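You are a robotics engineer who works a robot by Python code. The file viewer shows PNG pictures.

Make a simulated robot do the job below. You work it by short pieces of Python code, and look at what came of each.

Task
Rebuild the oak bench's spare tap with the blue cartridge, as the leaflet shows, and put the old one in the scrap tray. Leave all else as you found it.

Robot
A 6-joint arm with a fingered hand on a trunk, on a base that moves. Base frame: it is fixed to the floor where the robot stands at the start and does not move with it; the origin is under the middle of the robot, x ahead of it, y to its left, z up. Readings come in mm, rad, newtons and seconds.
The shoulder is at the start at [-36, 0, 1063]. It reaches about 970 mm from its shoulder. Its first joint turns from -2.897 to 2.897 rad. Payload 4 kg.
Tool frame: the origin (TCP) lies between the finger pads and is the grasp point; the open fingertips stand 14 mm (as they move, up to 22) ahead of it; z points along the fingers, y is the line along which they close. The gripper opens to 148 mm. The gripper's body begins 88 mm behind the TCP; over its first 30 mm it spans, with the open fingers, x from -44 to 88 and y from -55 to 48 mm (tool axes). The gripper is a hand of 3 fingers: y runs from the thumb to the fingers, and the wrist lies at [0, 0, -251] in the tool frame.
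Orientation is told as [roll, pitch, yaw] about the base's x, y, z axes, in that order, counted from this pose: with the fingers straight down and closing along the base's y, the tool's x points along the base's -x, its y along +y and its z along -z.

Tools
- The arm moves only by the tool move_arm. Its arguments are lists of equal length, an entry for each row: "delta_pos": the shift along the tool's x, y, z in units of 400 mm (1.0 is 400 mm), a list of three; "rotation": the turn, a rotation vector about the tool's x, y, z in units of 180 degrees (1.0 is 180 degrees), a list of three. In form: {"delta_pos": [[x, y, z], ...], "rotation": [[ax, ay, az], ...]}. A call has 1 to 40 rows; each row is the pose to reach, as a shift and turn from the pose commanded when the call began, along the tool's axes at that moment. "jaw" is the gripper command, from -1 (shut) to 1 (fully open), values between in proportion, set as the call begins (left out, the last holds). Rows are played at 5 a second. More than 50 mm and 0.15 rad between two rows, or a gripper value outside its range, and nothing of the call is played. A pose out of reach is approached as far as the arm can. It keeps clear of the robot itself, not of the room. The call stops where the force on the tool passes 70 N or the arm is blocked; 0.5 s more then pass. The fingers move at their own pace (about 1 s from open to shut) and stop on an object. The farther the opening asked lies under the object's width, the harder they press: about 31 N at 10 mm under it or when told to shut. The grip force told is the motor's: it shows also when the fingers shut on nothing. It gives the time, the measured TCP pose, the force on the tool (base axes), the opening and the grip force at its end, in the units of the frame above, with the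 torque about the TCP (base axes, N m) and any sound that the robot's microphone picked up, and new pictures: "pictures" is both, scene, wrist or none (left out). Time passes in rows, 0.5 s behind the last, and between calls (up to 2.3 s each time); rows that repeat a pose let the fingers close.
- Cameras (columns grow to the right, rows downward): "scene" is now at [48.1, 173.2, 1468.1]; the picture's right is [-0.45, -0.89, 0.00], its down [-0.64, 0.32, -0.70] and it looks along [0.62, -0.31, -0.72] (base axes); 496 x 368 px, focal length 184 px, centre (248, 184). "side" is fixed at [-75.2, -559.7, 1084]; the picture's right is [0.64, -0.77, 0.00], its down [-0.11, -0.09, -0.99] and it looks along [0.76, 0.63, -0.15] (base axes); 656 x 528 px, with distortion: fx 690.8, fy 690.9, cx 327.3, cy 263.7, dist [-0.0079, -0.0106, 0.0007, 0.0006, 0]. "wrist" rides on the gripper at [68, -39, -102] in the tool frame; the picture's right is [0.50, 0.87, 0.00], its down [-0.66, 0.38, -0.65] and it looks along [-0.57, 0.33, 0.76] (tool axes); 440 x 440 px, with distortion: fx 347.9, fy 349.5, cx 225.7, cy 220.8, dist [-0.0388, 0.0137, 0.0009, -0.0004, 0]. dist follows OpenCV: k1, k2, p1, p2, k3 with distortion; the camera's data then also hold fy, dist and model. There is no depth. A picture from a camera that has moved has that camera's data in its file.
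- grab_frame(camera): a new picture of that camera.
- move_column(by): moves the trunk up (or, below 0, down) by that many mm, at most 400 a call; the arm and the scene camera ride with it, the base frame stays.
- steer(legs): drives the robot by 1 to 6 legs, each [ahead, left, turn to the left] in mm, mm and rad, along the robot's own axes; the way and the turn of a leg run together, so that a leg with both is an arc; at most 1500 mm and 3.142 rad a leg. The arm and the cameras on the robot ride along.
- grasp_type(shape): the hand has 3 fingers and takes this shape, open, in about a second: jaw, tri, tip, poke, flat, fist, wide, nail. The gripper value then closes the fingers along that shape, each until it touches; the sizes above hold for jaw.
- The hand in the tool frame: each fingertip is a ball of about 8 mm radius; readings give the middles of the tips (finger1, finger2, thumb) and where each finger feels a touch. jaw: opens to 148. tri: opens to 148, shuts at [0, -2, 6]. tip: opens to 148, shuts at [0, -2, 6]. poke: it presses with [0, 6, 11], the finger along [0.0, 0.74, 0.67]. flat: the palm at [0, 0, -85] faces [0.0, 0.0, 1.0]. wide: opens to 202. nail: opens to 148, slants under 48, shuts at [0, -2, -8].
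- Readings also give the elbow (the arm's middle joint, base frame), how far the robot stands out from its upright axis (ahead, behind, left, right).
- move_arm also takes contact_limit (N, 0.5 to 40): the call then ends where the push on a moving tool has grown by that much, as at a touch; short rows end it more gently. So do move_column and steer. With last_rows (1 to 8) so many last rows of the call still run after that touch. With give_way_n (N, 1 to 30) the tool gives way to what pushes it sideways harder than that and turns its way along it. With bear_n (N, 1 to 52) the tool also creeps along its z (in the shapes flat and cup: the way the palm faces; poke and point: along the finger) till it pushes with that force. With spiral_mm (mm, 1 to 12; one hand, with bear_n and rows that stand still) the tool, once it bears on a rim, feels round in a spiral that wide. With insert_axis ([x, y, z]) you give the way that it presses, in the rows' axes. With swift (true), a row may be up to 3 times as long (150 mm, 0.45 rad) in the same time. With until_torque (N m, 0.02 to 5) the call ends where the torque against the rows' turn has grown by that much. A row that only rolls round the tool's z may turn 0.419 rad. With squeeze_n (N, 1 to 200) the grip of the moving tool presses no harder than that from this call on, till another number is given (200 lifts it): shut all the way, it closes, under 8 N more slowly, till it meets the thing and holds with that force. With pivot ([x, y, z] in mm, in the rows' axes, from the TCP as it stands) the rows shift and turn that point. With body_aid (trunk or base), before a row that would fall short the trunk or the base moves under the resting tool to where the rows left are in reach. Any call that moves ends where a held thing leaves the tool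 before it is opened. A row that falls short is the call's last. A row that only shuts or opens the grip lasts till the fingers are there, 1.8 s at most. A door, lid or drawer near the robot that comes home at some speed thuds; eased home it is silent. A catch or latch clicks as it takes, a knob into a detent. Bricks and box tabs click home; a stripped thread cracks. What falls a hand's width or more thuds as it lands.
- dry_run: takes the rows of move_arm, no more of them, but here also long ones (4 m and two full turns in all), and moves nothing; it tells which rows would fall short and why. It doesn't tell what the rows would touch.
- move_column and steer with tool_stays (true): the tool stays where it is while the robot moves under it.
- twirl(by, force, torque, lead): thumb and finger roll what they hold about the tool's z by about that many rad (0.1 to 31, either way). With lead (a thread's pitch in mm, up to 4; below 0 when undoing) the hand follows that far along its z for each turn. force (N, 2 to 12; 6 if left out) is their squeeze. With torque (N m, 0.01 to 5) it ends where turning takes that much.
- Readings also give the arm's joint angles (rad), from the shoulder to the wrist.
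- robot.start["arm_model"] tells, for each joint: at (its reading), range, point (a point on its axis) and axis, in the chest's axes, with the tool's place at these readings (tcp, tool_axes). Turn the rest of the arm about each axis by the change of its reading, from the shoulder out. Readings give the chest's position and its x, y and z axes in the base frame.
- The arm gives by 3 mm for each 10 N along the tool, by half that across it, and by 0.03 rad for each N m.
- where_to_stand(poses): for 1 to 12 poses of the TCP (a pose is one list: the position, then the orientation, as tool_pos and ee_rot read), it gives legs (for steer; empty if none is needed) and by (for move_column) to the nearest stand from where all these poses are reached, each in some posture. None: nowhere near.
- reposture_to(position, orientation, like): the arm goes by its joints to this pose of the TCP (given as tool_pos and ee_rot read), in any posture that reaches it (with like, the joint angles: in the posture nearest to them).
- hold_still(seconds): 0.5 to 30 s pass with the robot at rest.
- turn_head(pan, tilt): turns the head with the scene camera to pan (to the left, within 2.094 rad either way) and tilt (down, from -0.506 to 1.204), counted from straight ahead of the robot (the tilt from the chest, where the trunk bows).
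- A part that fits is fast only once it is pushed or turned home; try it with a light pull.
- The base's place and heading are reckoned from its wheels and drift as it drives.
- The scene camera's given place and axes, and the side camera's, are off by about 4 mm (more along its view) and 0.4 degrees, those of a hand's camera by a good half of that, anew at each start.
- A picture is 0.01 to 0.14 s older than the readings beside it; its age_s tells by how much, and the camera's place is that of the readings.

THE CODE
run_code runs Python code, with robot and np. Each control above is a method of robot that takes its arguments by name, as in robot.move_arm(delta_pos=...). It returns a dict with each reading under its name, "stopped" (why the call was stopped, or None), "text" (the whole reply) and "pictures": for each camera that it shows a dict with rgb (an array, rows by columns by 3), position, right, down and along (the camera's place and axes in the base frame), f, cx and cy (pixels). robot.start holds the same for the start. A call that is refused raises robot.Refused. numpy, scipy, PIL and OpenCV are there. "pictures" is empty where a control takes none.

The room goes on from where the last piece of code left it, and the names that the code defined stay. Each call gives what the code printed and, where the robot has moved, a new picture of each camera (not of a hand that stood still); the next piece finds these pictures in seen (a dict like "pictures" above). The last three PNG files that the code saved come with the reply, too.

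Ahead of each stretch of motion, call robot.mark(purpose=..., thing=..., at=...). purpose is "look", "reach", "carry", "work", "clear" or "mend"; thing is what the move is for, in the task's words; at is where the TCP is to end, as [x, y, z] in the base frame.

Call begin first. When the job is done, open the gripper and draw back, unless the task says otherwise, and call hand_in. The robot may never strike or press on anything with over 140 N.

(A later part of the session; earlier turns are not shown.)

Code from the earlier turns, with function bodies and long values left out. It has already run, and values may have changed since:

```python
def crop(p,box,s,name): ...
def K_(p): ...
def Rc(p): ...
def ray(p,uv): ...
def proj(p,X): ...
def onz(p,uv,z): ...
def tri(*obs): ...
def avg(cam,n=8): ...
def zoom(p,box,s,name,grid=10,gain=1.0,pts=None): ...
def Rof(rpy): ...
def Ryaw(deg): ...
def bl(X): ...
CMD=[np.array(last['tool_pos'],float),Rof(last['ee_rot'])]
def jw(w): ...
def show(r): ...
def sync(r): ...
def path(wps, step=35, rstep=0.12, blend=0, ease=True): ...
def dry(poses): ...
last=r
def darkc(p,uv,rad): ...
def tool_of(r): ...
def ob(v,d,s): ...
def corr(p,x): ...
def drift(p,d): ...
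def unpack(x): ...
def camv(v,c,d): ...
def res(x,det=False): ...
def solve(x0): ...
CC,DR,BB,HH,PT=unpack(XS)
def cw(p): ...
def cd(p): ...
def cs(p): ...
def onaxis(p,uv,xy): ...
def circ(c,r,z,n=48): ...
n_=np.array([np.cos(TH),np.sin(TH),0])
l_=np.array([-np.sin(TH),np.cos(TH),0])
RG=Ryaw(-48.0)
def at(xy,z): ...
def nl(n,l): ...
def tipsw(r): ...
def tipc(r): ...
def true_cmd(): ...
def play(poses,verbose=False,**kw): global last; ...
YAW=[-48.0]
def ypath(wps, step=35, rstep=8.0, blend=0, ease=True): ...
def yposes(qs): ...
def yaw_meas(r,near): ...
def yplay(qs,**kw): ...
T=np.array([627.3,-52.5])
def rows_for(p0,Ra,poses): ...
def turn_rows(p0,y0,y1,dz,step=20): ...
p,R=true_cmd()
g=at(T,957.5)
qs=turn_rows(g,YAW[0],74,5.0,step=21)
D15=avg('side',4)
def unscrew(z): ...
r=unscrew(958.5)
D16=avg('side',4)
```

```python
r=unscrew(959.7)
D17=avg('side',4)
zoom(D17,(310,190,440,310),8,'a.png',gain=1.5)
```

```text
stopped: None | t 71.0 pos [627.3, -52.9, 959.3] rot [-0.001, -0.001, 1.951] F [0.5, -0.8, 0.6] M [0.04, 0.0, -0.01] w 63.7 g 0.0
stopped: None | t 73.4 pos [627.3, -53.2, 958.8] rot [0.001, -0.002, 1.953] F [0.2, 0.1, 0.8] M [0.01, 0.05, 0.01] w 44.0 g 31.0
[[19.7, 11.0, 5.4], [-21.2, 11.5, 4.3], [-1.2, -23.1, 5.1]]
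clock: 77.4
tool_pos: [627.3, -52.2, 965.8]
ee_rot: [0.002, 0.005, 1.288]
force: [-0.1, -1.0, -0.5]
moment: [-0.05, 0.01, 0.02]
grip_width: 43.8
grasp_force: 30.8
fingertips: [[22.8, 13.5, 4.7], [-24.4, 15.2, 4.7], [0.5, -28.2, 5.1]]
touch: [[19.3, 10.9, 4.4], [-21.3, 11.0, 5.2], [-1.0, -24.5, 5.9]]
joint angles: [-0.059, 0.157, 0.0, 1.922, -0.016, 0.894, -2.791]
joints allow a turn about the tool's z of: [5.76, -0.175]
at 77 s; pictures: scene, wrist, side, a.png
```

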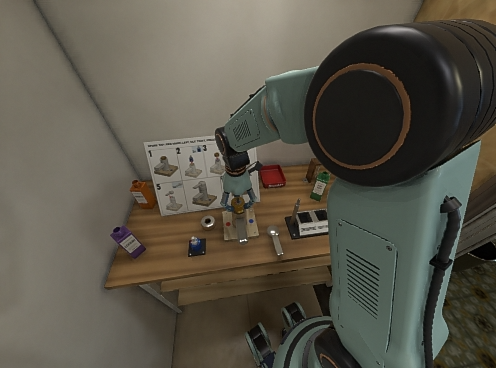

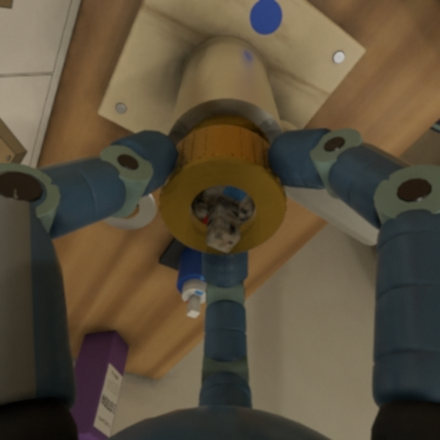

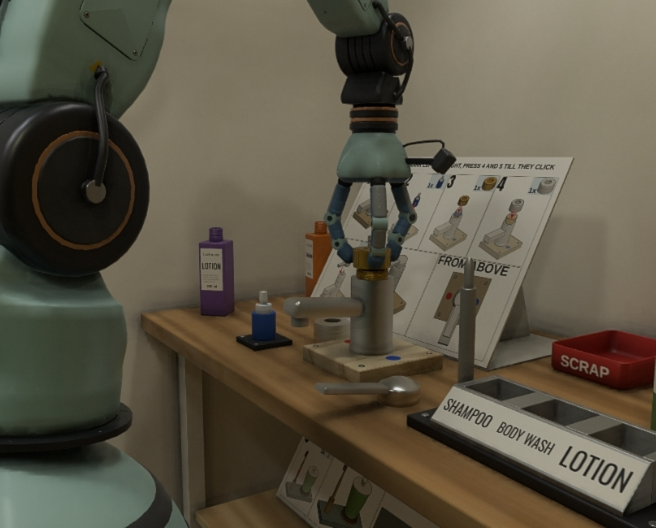

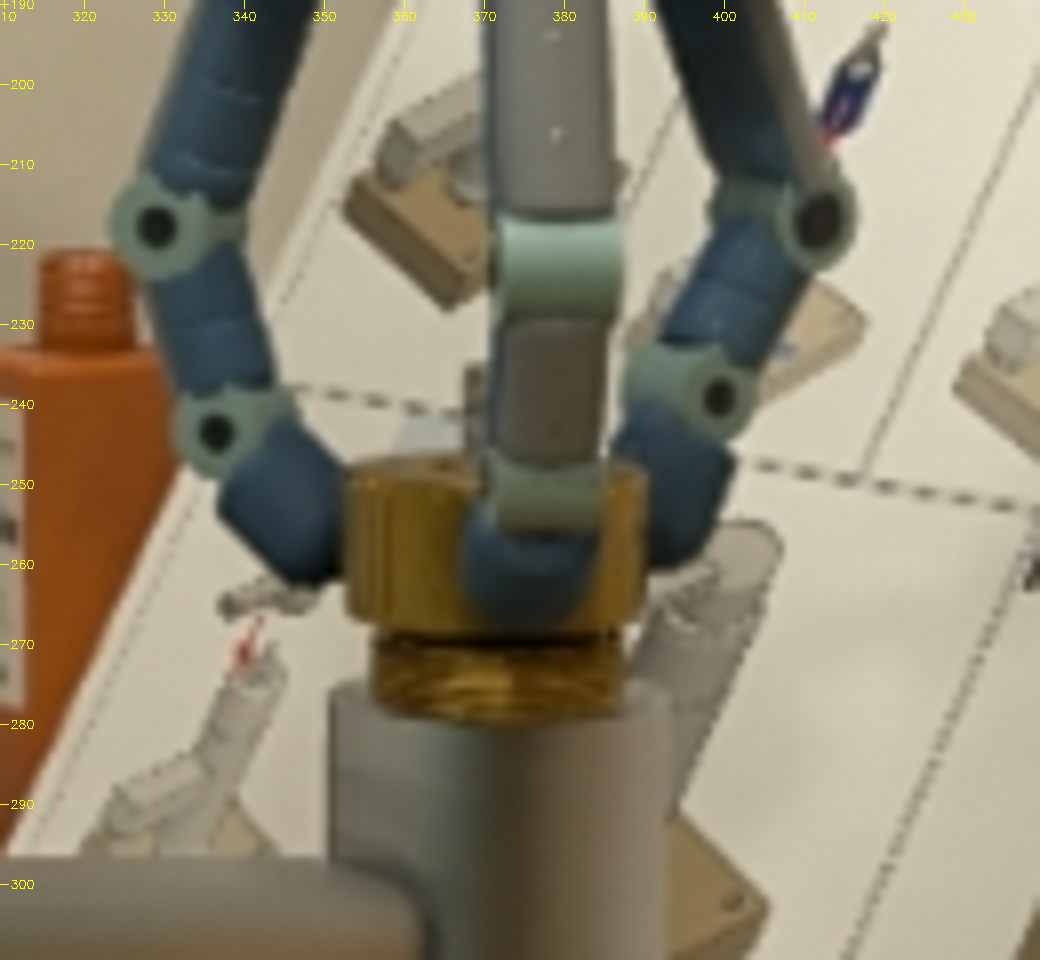

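```python
R_N1=dict(last)
print(onaxis(cd(D17),(353,266.8),T),onaxis(cd(D17),(390,267.3),T))
PN=nl(648,14)
robot.mark(purpose='carry',thing="spare tap's nut",at=[*PN,840])
g=CMD[0].copy()
r=yplay([np.r_[at(T,z),74] for z in (968,974,982,991,1000,1009,1017)],contact_limit=10)
if r['stopped'] is None:
    D18=avg('side',4);W18=avg('wrist',3);R_W18=dict(r)
    qs=ypath([(at(T+(PN-T)*.25,1024),45),(at(PN,1005),-15),(at(PN,930),-48),(at(PN,850),-48)],step=34,rstep=8.2,blend=25)
    r=yplay(qs)
    r=play([(at(PN,z),RG) for z in np.arange(848,832,-2.)],contact_limit=3,verbose=True); R_PN=dict(r)
    D19=avg('side',4)
    zoom(D18,(310,190,440,310),8,'a.png',gain=1.5)
    zoom(D19,(340,220,520,410),6,'b.png',gain=1.5)
```

```text
(-24.11, 945.95) (22.49, 945.96)
stopped: None | t 80.6 pos [626.4, -53.1, 1018.6] rot [0.005, 0.003, 1.288] F [-1.1, 0.4, -0.5] M [0.0, 0.02, 0.0] w 44.1 g 31.1
stopped: None | t 85.1 pos [621.9, -185.1, 847.5] rot [-0.006, -0.005, -0.833] F [-0.2, 0.2, -1.2] M [-0.01, 0.02, 0.0] w 44.1 g 31.3
clock: 87.2
tool_pos: [620.4, -187.2, 838.3]
ee_rot: [-0.005, -0.007, -0.835]
force: [0.0, 0.3, 0.5]
moment: [-0.01, 0.0, 0.01]
grip_width: 44.4
grasp_force: 31.0
fingertips: [[22.9, 12.8, 4.8], [-25.3, 14.5, 5.2], [0.5, -28.2, 5.1]]
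touch: [[18.3, 10.9, 5.2], [-22.5, 12.2, 4.5], [-1.1, -24.3, 5.0]]
joint angles: [0.248, 0.4, 0.0, 1.995, 0.066, 0.576, -1.037]
joints allow a turn about the tool's z of: [4.014, -1.92]
stopped in row 8: the force on the tool changed by as much as was asked; the commanded pose now lies on the row's line, as far along as the tool got
at 87 s; pictures: scene, wrist, side, a.png, b.png
```

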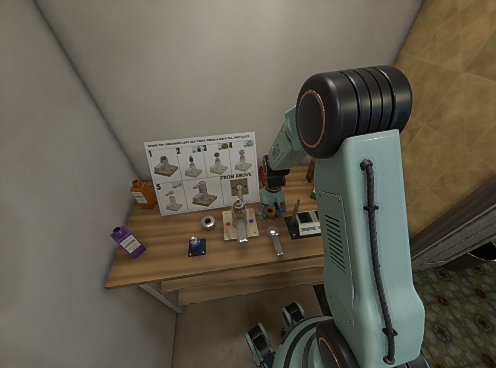

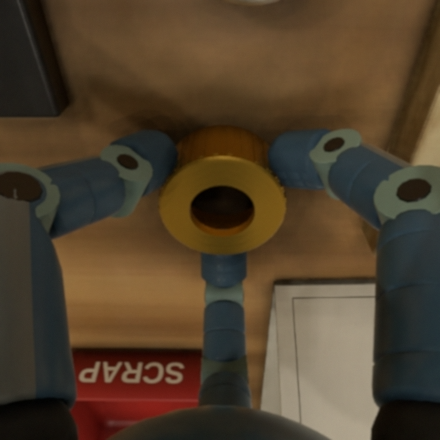

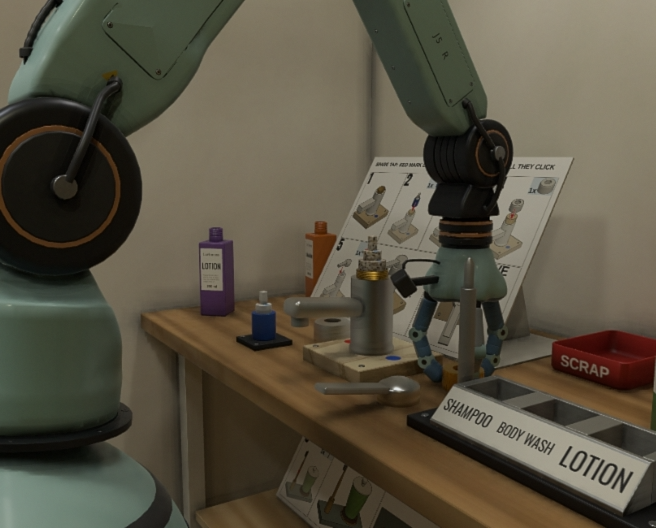

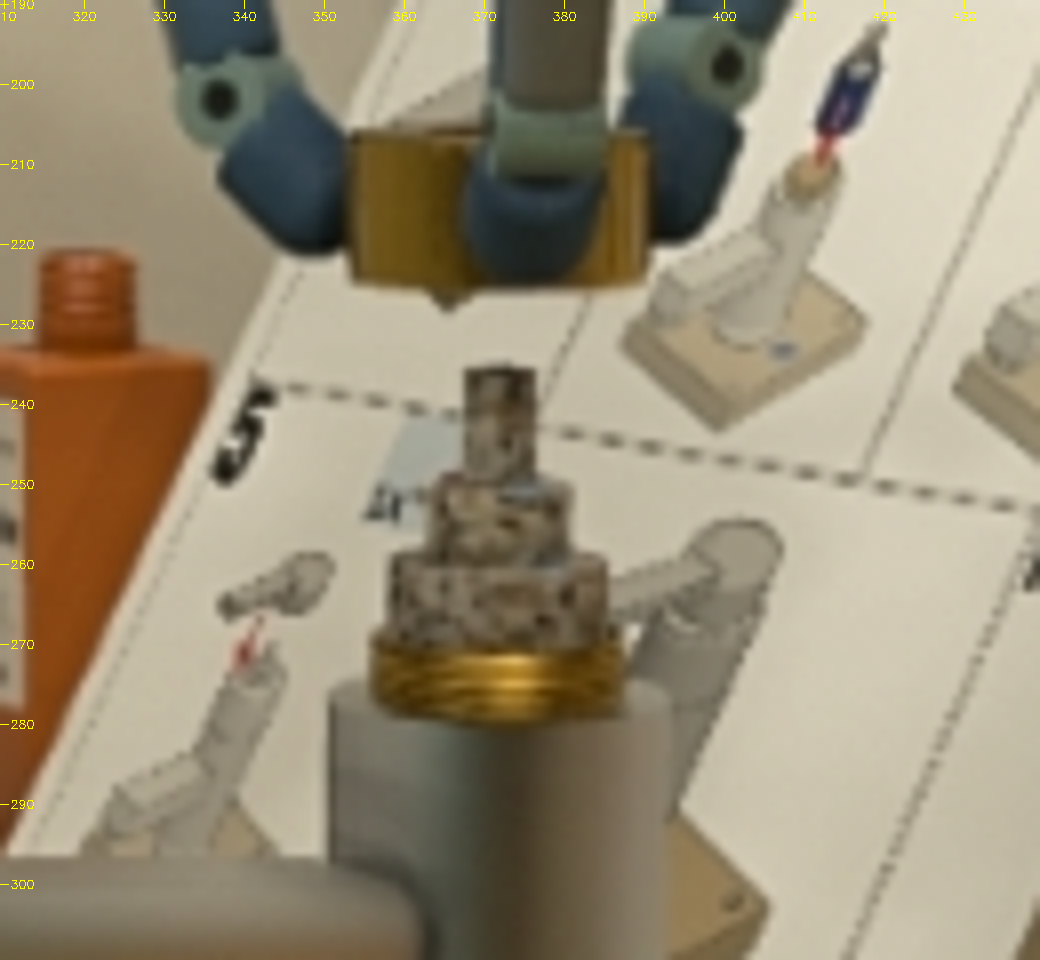

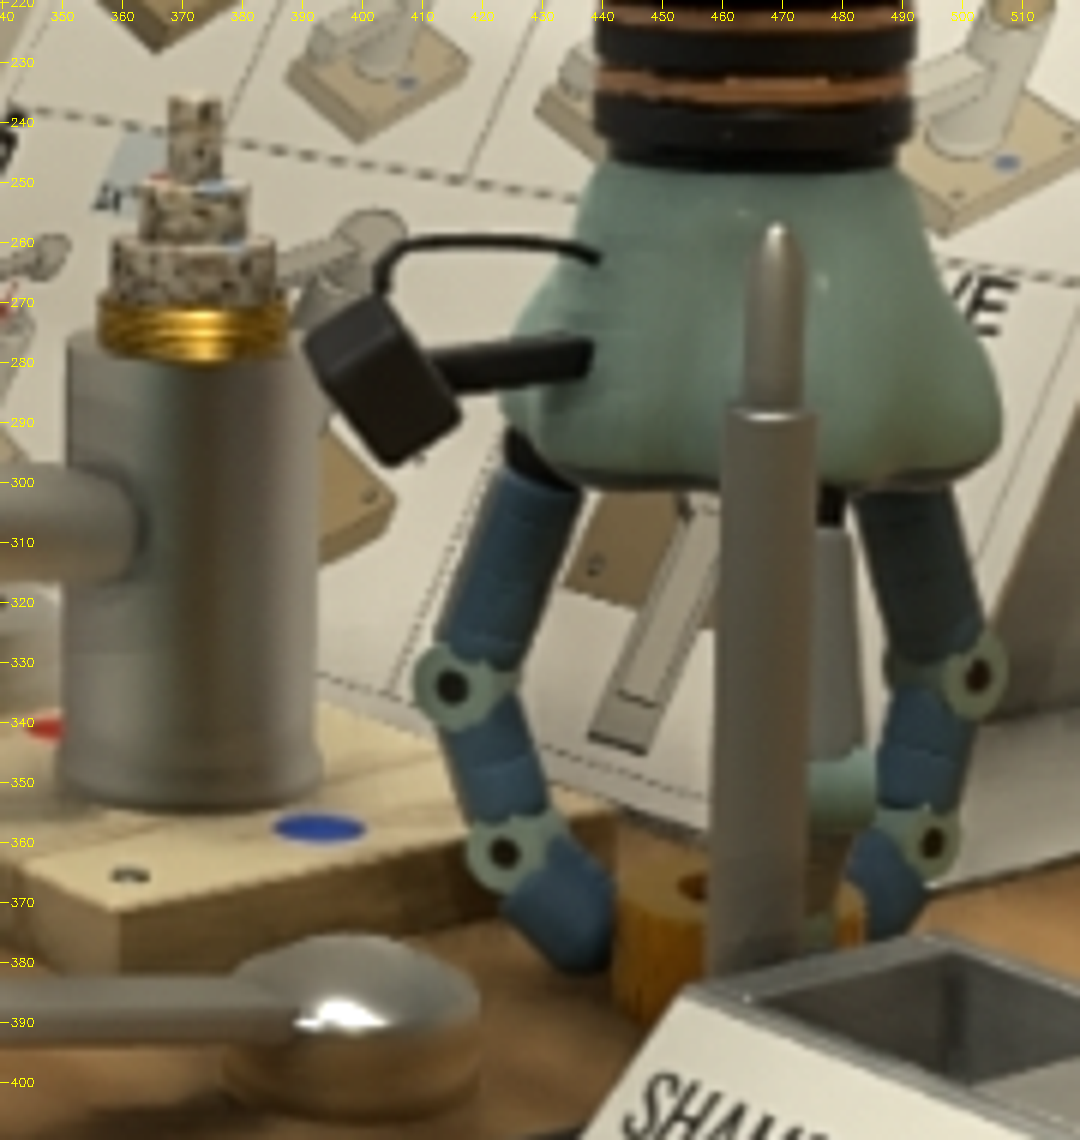

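```python
for k,uv in {'bodyL':(357.8,259.5),'bodyR':(385.7,259.5),'thrL':(355.8,269),'thrR':(387.5,269),'neckL':(363,250),'neckR':(381.3,250),'stem':(372,235.6)}.items(): print(k,onaxis(cd(D19),uv,T))
p,R=true_cmd();print(p,CMD[0]);CMD[0][2]=p[2]
z=CMD[0][2]
robot.mark(purpose='clear',thing="spare tap's nut",at=[*PN,z])
r=play([(at(PN,z),RG),(at(PN,z+.4),RG)],jaw=jw(64))
W20=avg('wrist',3);R_W20=dict(r)
robot.mark(purpose='reach',thing="old cartridge",at=[*T,957.5])
ps=path([(at(PN,1000),RG),(at(PN+(T-PN)*.4,1028),RG),(at(T,1022),RG),(at(T,957.5),RG)],step=34,blend=22)
r=play(ps,verbose=True)
print(tipc(r)); R_W21=dict(r)
D21=avg('side',4);W21=avg('wrist',4)
zoom(D21,(310,190,440,310),8,'a.png',gain=1.5)
zoom(W21,(130,110,320,300),5,'b.png',gain=1.3,grid=10,pts=np.vstack([proj(cw(W21),circ(T,17,956)),proj(cw(W21),circ(T,26.5,933))]))
```

```text
bodyL (-18.15, 955.31)
bodyR (16.93, 955.77)
thrL (-20.55, 943.16)
thrR (19.39, 943.72)
neckL (-11.74, 967.44)
neckR (11.23, 967.73)
stem (-0.68, 985.76)
[ 620.55 -187.26  837.84] [ 620.61 -186.93  838.3 ]
stopped: None | t 88.6 pos [620.1, -187.1, 837.7] rot [-0.005, -0.007, -0.833] F [-0.3, 0.5, -0.3] M [0.02, 0.02, -0.01] w 64.6 g 0.1
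clock: 91.6
tool_pos: [628.7, -52.0, 956.4]
ee_rot: [-0.005, 0.0, -0.834]
force: [0.9, -0.2, -0.2]
moment: [-0.03, -0.01, 0.02]
grip_width: 64.3
grasp_force: 0.0
fingertips: [[35.0, 20.3, 5.8], [-34.9, 20.2, 6.2], [-0.3, -39.9, 6.3]]
joint angles: [-0.058, 0.175, 0.0, 1.927, -0.017, 0.869, -0.668]
joints allow a turn about the tool's z of: [3.665, -2.269]
(array([628.87, -51.74]), np.float64(32.22967092768662), array([950.5, 950.1, 950.3]))
at 92 s; pictures: scene, wrist, side, a.png, b.png
```

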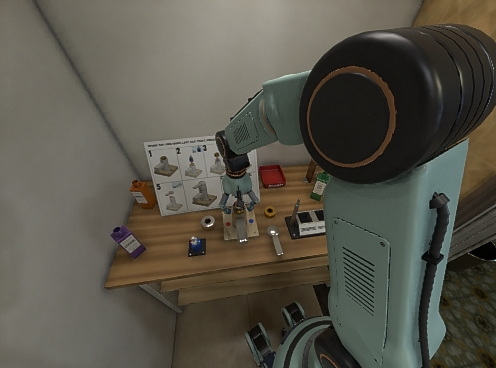

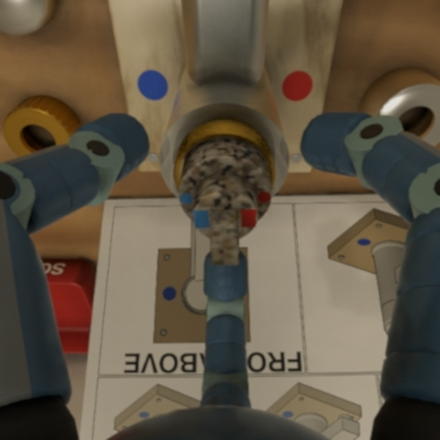

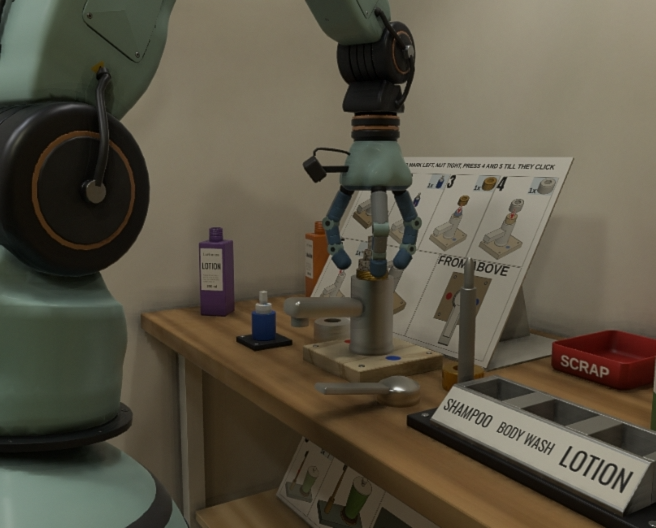

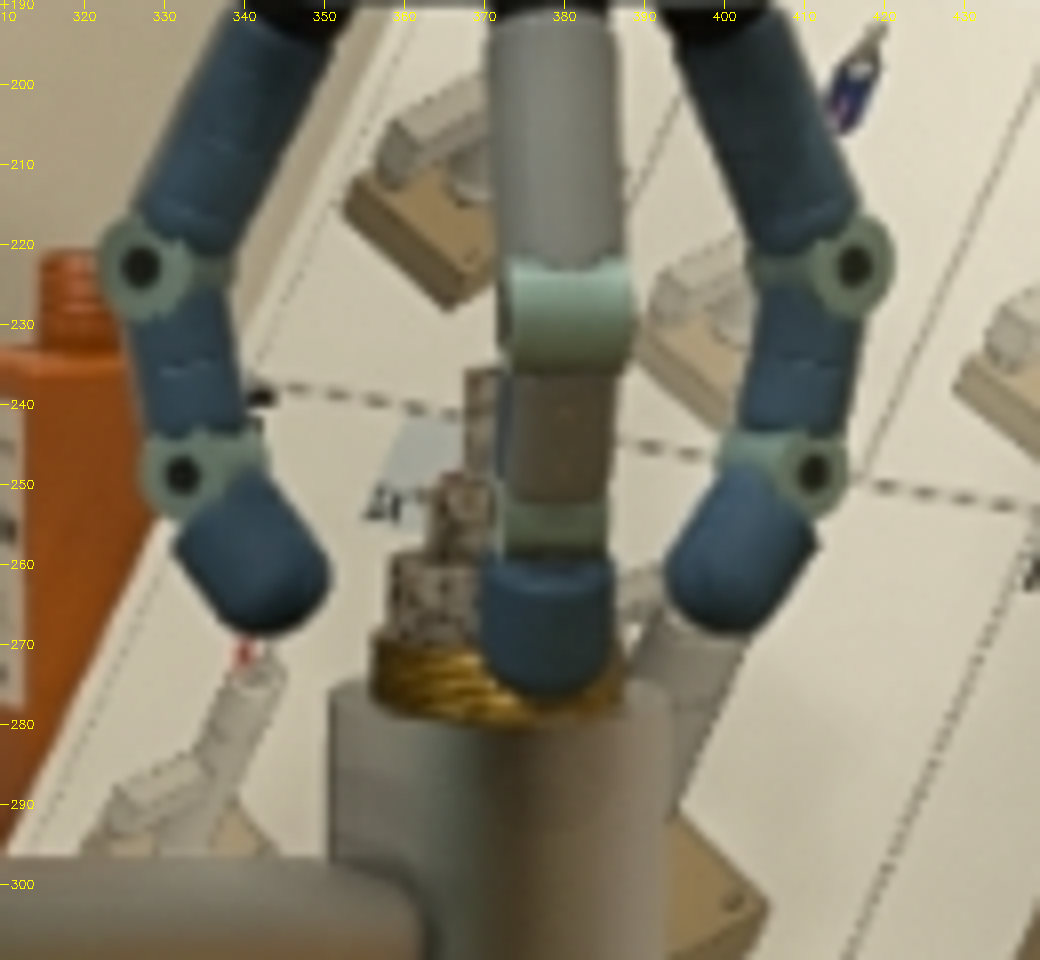

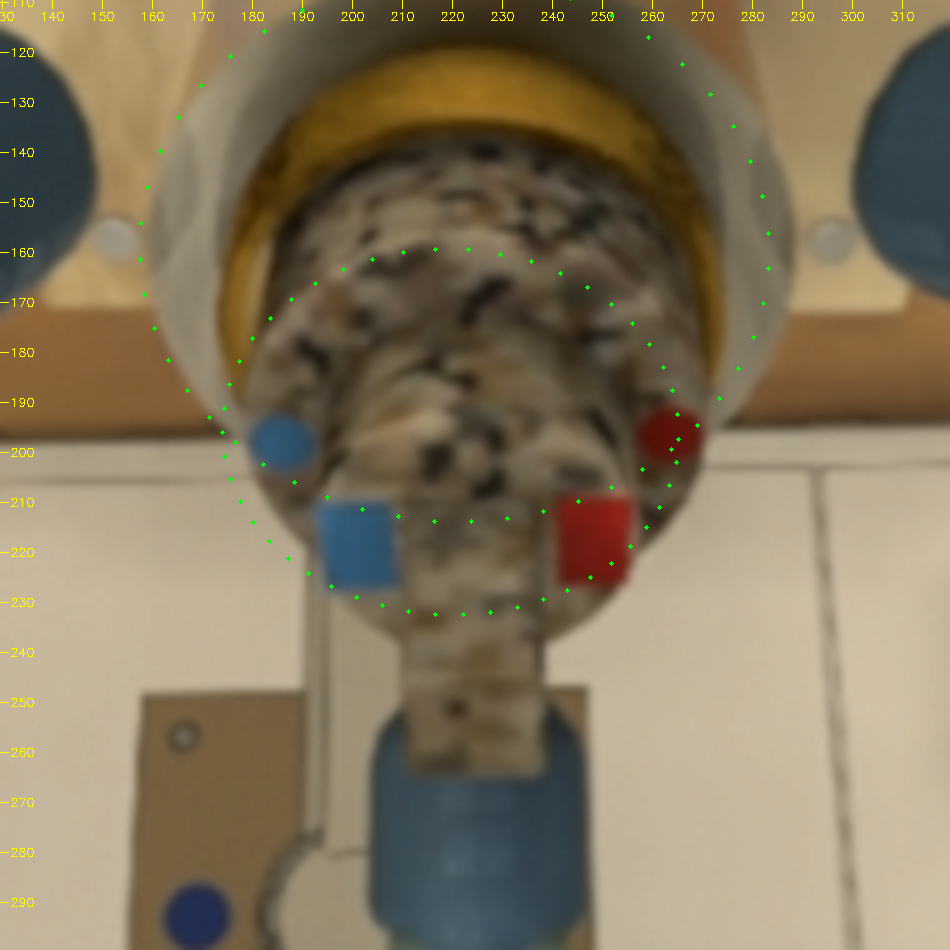

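```python
g=at(T,957.8)
r=play([(g,RG)]*5,jaw=-1,verbose=True);print(tipc(r));R_G4=dict(r)
W22=avg('wrist',4);D22=avg('side',3)
if len(r.get('touch',[]))==3 and np.linalg.norm(r['force'])<8:
    robot.mark(purpose='work',thing="old cartridge",at=[*T,1003])
    ps=[(g+[0,0,d],RG) for d in (1,3,6,9,12,16,20,25,30,35,40,45)]
    r=play(ps,contact_limit=35,verbose=True)
    print(tipc(r)); R_L4=dict(r)
    D23=avg('side',4);W23=avg('wrist',4)
    zoom(D23,(310,170,440,300),8,'a.png',gain=1.5)
    zoom(W23,(130,50,320,300),4,'b.png',gain=1.3)
```

```text
clock: 94.1
tool_pos: [627.3, -53.5, 957.4]
ee_rot: [-0.003, 0.0, -0.834]
force: [1.1, 1.0, 2.8]
mean force: [0.18, 0.51, 2.26]
moment: [0.06, 0.03, -0.01]
grip_width: 30.9
grasp_force: 12.1
fingertips: [[20.4, 11.7, 4.6], [-17.9, 11.1, 5.1], [0.0, -24.0, 6.7]]
touch: [[16.0, 10.9, 6.9], [-13.6, 8.3, 5.8], [0.2, -18.1, 5.4]]
joint angles: [-0.058, 0.173, 0.0, 1.927, -0.017, 0.873, -0.67]
joints allow a turn about the tool's z of: [3.665, -2.269]
(array([625.46, -53.21]), np.float64(14.899625575226374), array([952.76, 952.27, 950.77]))
clock: 96.9
tool_pos: [628.0, -51.2, 1003.6]
ee_rot: [-0.003, -0.002, -0.834]
force: [0.6, -0.3, -1.9]
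moment: [0.02, -0.02, -0.01]
grip_width: 31.0
grasp_force: 21.5
fingertips: [[20.3, 11.3, 4.4], [-16.7, 9.2, 4.7], [0.7, -22.3, 4.8]]
touch: [[16.2, 10.1, 5.5], [-13.2, 8.6, 5.3], [0.6, -18.0, 5.0]]
joint angles: [-0.063, 0.11, 0.0, 1.866, -0.017, 0.995, -0.667]
joints allow a turn about the tool's z of: [3.665, -2.269]
(array([625.78, -49.95]), np.float64(13.57904271715913), array([999.13, 998.91, 998.87]))
at 97 s; pictures: scene, wrist, side, a.png, b.png
```

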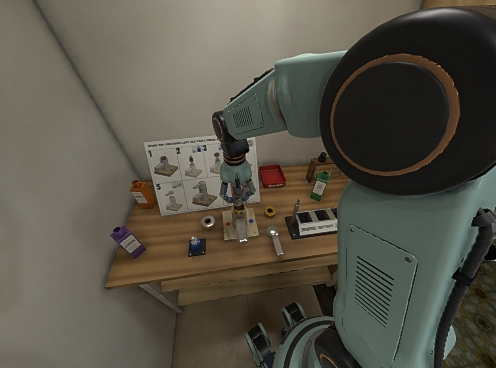

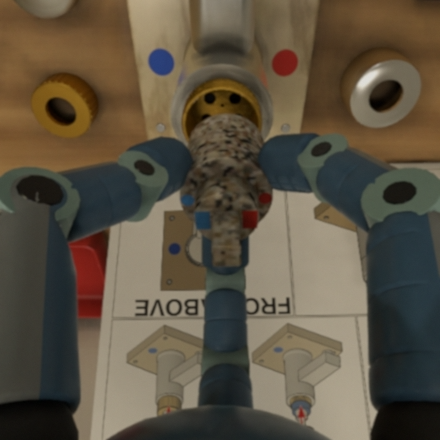

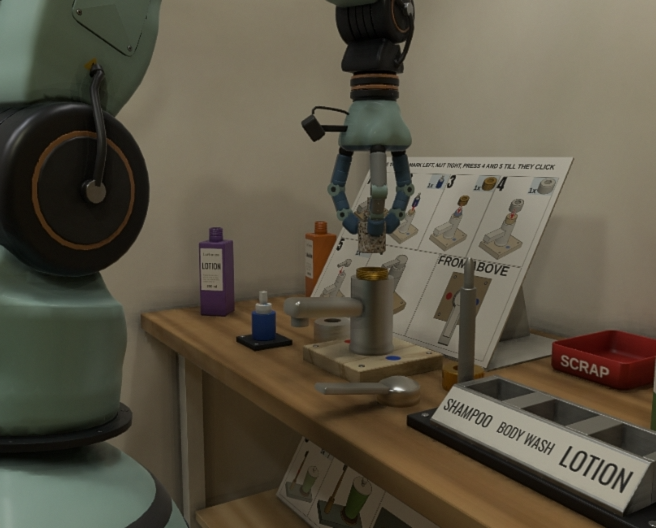

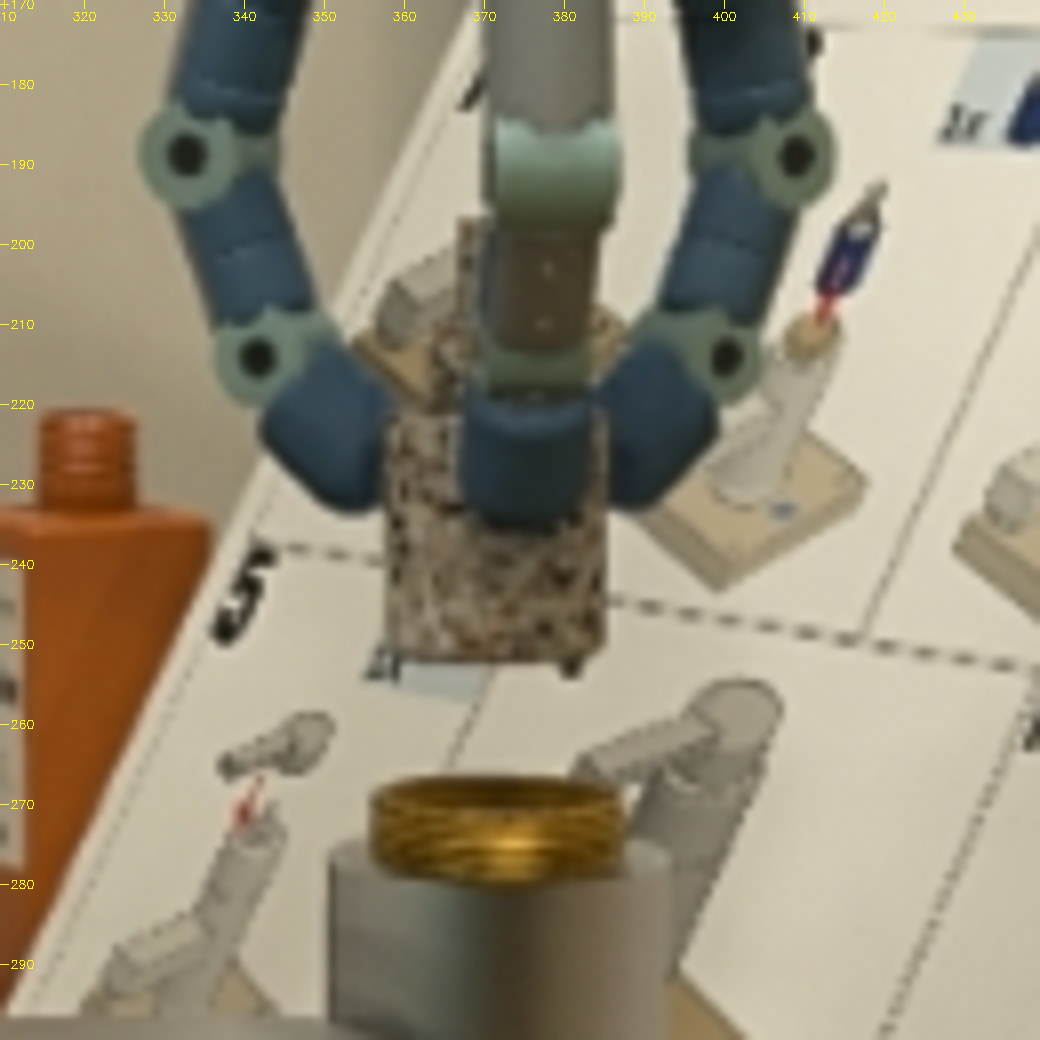

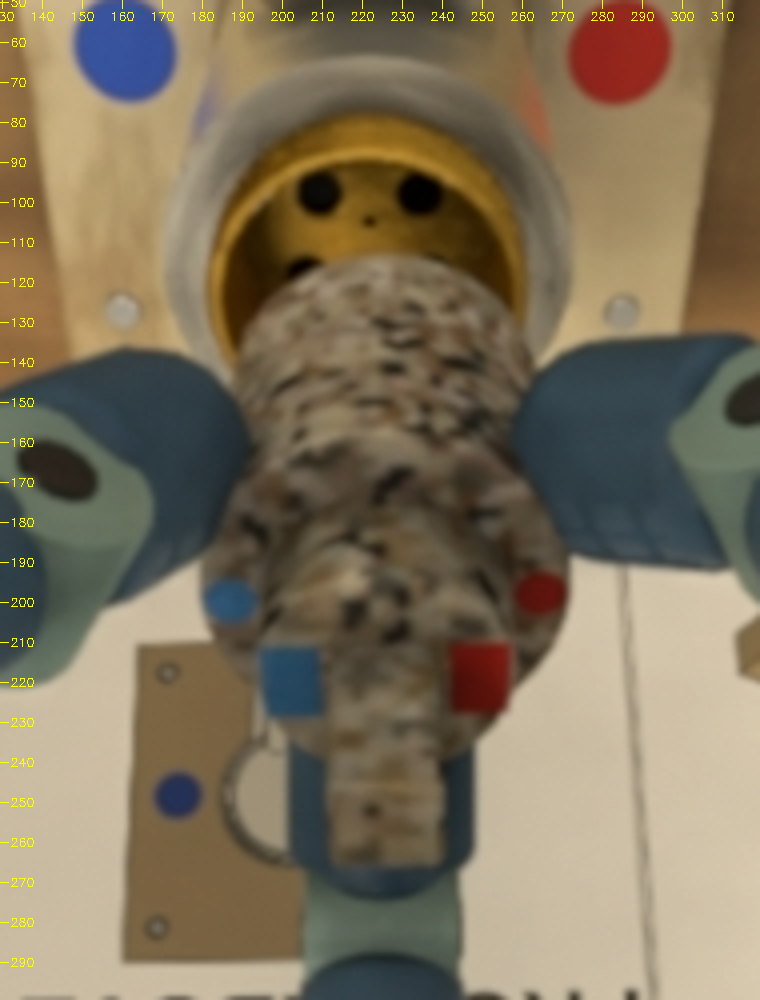

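```python
print(onaxis(cd(D23),(371.5,251.3),T))
PS=nl(842,-50)
ps=path([(at(nl(690,10),1005),RG),(at(nl(810,-45),965),RG),(at(PS,925),RG),(at(PS,876),RG)],step=36,blend=30)
print(len(ps),dry(ps))
robot.mark(purpose='carry',thing="old cartridge",at=[*PS,864])
r=play(ps)
W24=avg('wrist',3);R_W24=dict(r)
r=play([(at(PS,z),RG) for z in np.arange(874,855,-2.)],contact_limit=2.5,verbose=True); R_PS=dict(r)
```

```text
(-1.04, 965.91)
13 every row is in reach
fingertips at the last pose, as now bent (base frame): [[780.0, -286.0, 871.0], [804.0, -314.0, 871.0], [769.0, -323.0, 871.0]]
stopped: None | t 100.0 pos [785.6, -306.3, 875.9] rot [-0.003, 0.0, -0.834] F [-0.1, -0.1, -0.7] M [-0.01, 0.02, 0.04] w 31.2 g 22.0
clock: 102.0
tool_pos: [786.2, -308.0, 863.8]
ee_rot: [-0.003, 0.0, -0.834]
force: [-0.2, -0.3, 0.7]
moment: [0.03, -0.02, 0.02]
grip_width: 30.8
grasp_force: 25.4
fingertips: [[20.0, 12.7, 4.8], [-16.7, 10.9, 5.3], [0.7, -22.3, 4.8]]
touch: [[16.2, 9.7, 5.3], [-13.6, 9.2, 5.5], [-0.1, -17.8, 4.5]]
joint angles: [0.374, 0.796, 0.0, 1.108, 0.066, 1.075, -1.136]
joints allow a turn about the tool's z of: [4.014, -1.745]
stopped in row 8: the force on the tool changed by as much as was asked; the commanded pose now lies on the row's line, as far along as the tool got
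at 102 s; pictures: scene, wrist, side
```

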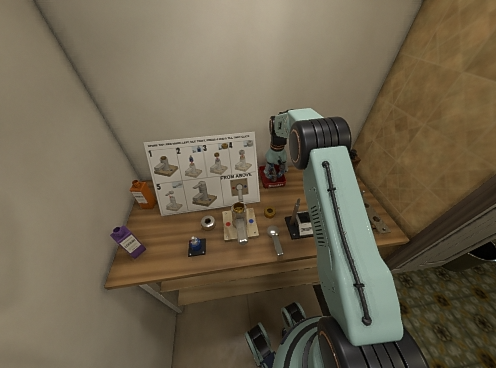

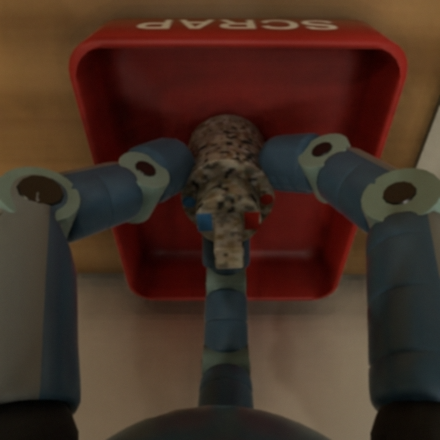

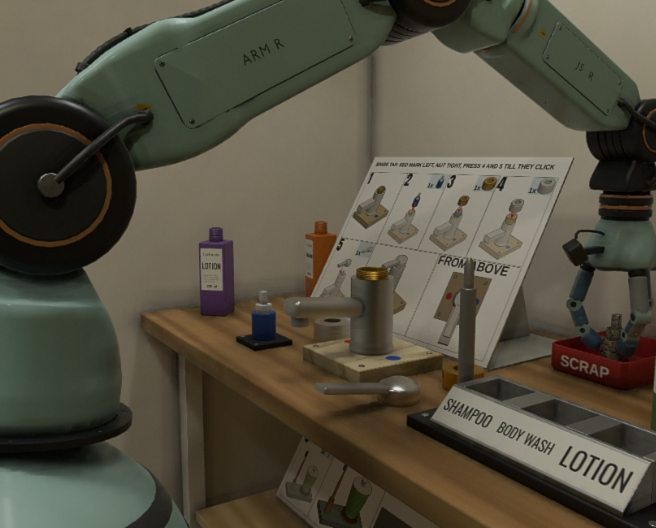

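```python
p,R=true_cmd();print(p,CMD[0]);CMD[0][2]=p[2]
z=CMD[0][2]
robot.mark(purpose='clear',thing="old cartridge",at=[*PS,z])
r=play([(at(PS,z),RG),(at(PS,z+.4),RG)],jaw=jw(54))
C=PT['stem'][:2].copy()
robot.mark(purpose='reach',thing="blue cartridge",at=[*C,866])
ps=path([(at(PS,935),RG),(at(nl(800,-42),975),RG),(at(nl(680,15),1000),RG),(at(nl(590,190),995),RG),(at(C,945),RG),(at(C,866),RG)],step=38,blend=25)
r=play(ps,verbose=True)
print(tipc(r)); R_W25=dict(r)
D25=avg('side',4);W25=avg('wrist',4)
zoom(D25,(205,250,335,365),8,'a.png',gain=1.5)
zoom(W25,(130,90,320,300),5,'b.png',gain=1.3,grid=10,pts=np.vstack([proj(cw(W25),circ(C,17,864.7))]))
```

```text
[ 785.58 -308.26  864.56] [ 785.34 -307.75  863.8 ]
stopped: None | t 103.6 pos [784.4, -308.8, 863.9] rot [-0.005, 0.0, -0.834] F [-0.4, 0.4, 0.2] M [-0.01, 0.02, -0.02] w 56.4 g 0.1
clock: 108.0
tool_pos: [609.2, 124.0, 865.0]
ee_rot: [-0.005, 0.0, -0.834]
force: [0.6, 0.1, 0.0]
moment: [0.01, 0.01, -0.01]
grip_width: 56.4
grasp_force: 0.0
fingertips: [[30.9, 18.0, 5.4], [-30.9, 18.7, 5.3], [0.3, -35.4, 4.7]]
joint angles: [-0.45, 0.398, 0.0, 1.906, -0.122, 0.689, -0.197]
joints allow a turn about the tool's z of: [3.142, -2.793]
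(array([609.58, 124.07]), np.float64(27.758357337380325), array([859.51, 859.61, 860.48]))
at 108 s; pictures: scene, wrist, side, a.png, b.png
```

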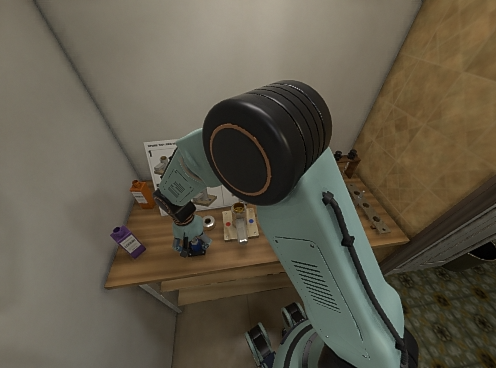

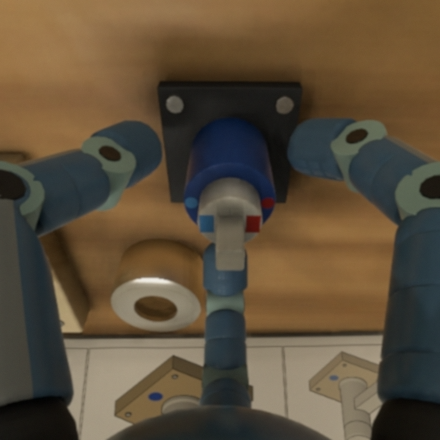

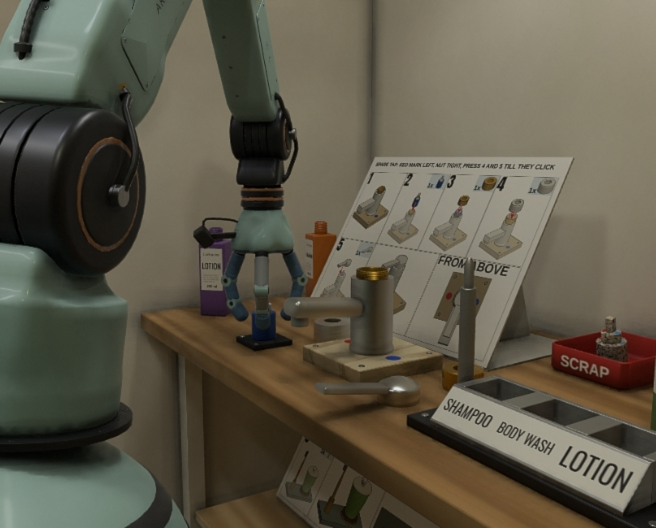

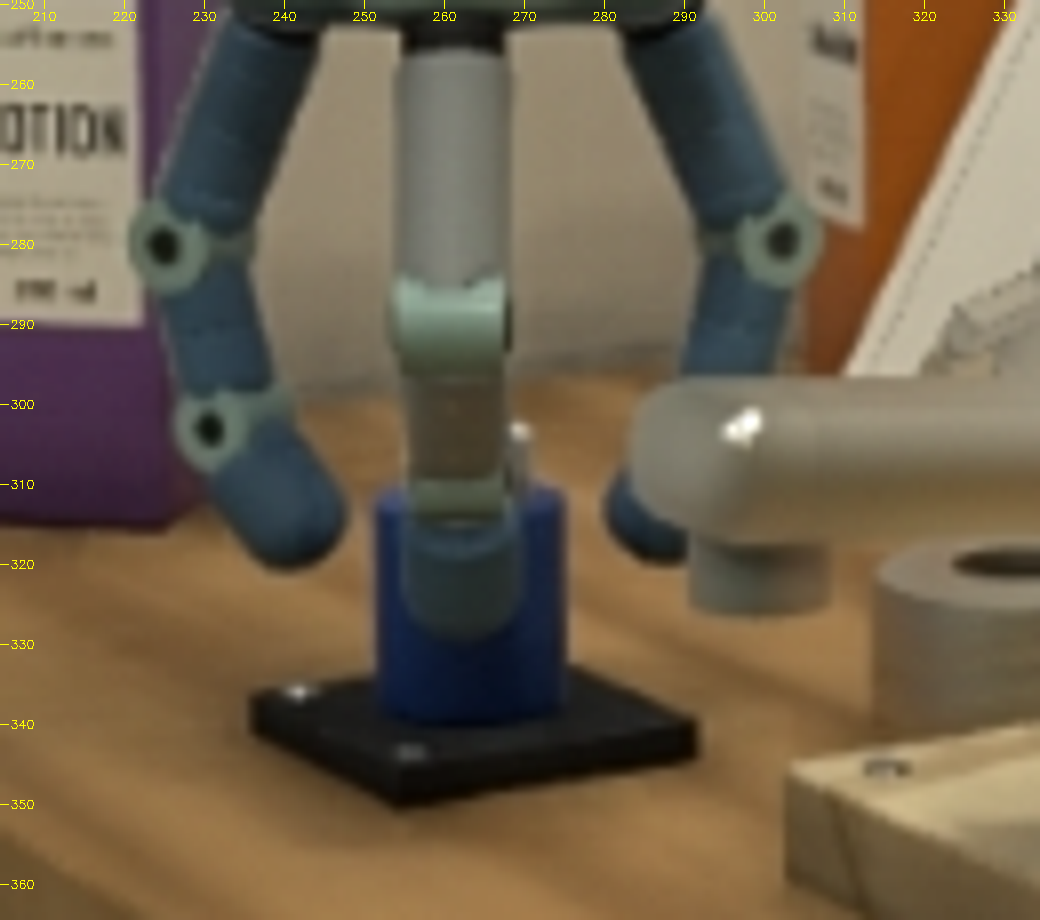

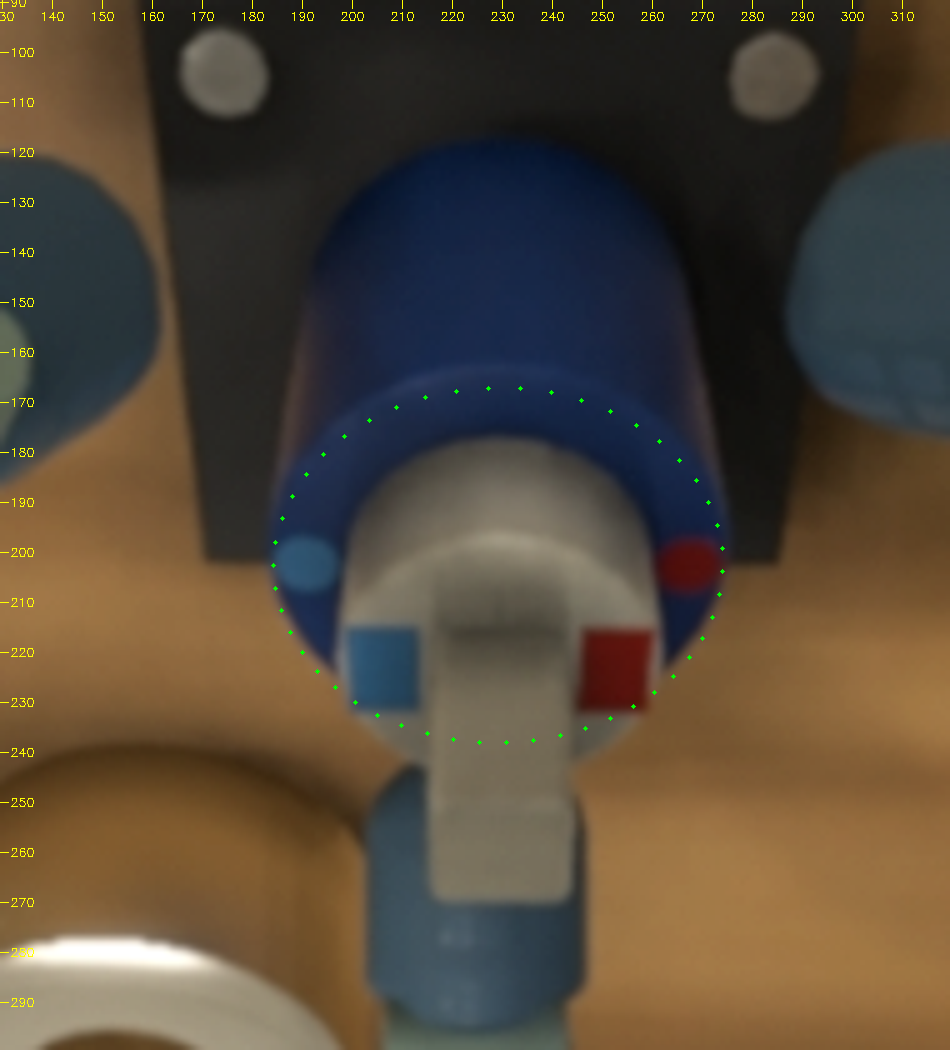

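```python
g=CMD[0]+1.6*n_+1.5*l_+[0,0,.3]
r=play([(g,RG)]*6,jaw=-1,verbose=True);print(tipc(r));R_G5=dict(r)
W26=avg('wrist',4)
if len(r.get('touch',[]))==3 and np.linalg.norm(r['force'])<8:
    robot.mark(purpose='carry',thing="blue cartridge",at=[*T,957])
    r=play([(g+[0,0,d],RG) for d in (1,3,6,10,15)],contact_limit=15,verbose=True)
    if r['stopped'] is None:
        ps=path([(at(g[:2],965),RG),(at(g[:2]+(T-g[:2])*.45,1012),RG),(at(T,1012),RG),(at(T,995),RG)],step=32,blend=22)
        r=play(ps,verbose=True); R_W27=dict(r);print(tipc(r))
        D27=avg('side',6);W27=avg('wrist',6)
        zoom(D27,(330,190,420,300),10,'a.png',gain=1.5)
        zoom(W27,(130,50,320,300),4,'b.png',gain=1.3)
```

```text
clock: 109.6
tool_pos: [613.7, 126.8, 866.5]
ee_rot: [-0.003, 0.0, -0.834]
force: [-0.3, -0.4, 0.9]
mean force: [0.01, -0.07, 0.13]
moment: [0.02, -0.01, 0.04]
grip_width: 32.7
grasp_force: 16.6
fingertips: [[21.7, 11.3, 5.8], [-19.6, 11.7, 5.5], [-0.6, -25.6, 6.6]]
touch: [[15.9, 9.3, 6.5], [-14.6, 7.7, 6.0], [0.2, -17.9, 6.3]]
joint angles: [-0.452, 0.403, 0.0, 1.892, -0.12, 0.696, -0.197]
joints allow a turn about the tool's z of: [3.142, -2.793]
(array([612.08, 126.58]), np.float64(16.315148695418333), array([860.67, 860.96, 859.98]))
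clock: 110.9
tool_pos: [614.0, 125.6, 882.6]
ee_rot: [-0.005, 0.0, -0.834]
force: [-0.2, 0.5, 0.4]
moment: [-0.02, -0.01, -0.02]
grip_width: 32.1
grasp_force: 21.8
fingertips: [[20.4, 10.8, 4.7], [-17.9, 9.5, 5.6], [-0.3, -23.6, 5.8]]
touch: [[15.3, 9.3, 4.7], [-13.6, 8.1, 5.2], [0.3, -17.8, 5.3]]
joint angles: [-0.452, 0.375, 0.0, 1.883, -0.115, 0.735, -0.204]
joints allow a turn about the tool's z of: [3.142, -2.793]
clock: 113.7
tool_pos: [628.3, -51.6, 995.4]
ee_rot: [-0.005, 0.0, -0.834]
force: [-0.4, -0.4, -0.4]
moment: [0.01, 0.02, 0.02]
grip_width: 32.0
grasp_force: 21.7
fingertips: [[18.6, 11.9, 5.7], [-17.9, 9.5, 5.6], [-0.3, -23.6, 5.8]]
touch: [[15.1, 9.3, 5.0], [-15.1, 8.3, 5.4], [0.0, -18.1, 4.5]]
joint angles: [-0.059, 0.12, 0.0, 1.874, -0.016, 0.976, -0.668]
joints allow a turn about the tool's z of: [3.665, -2.269]
(array([626.32, -51.83]), np.float64(14.053028248806978), array([989.64, 989.75, 989.72]))
at 114 s; pictures: scene, wrist, side, a.png, b.png
```

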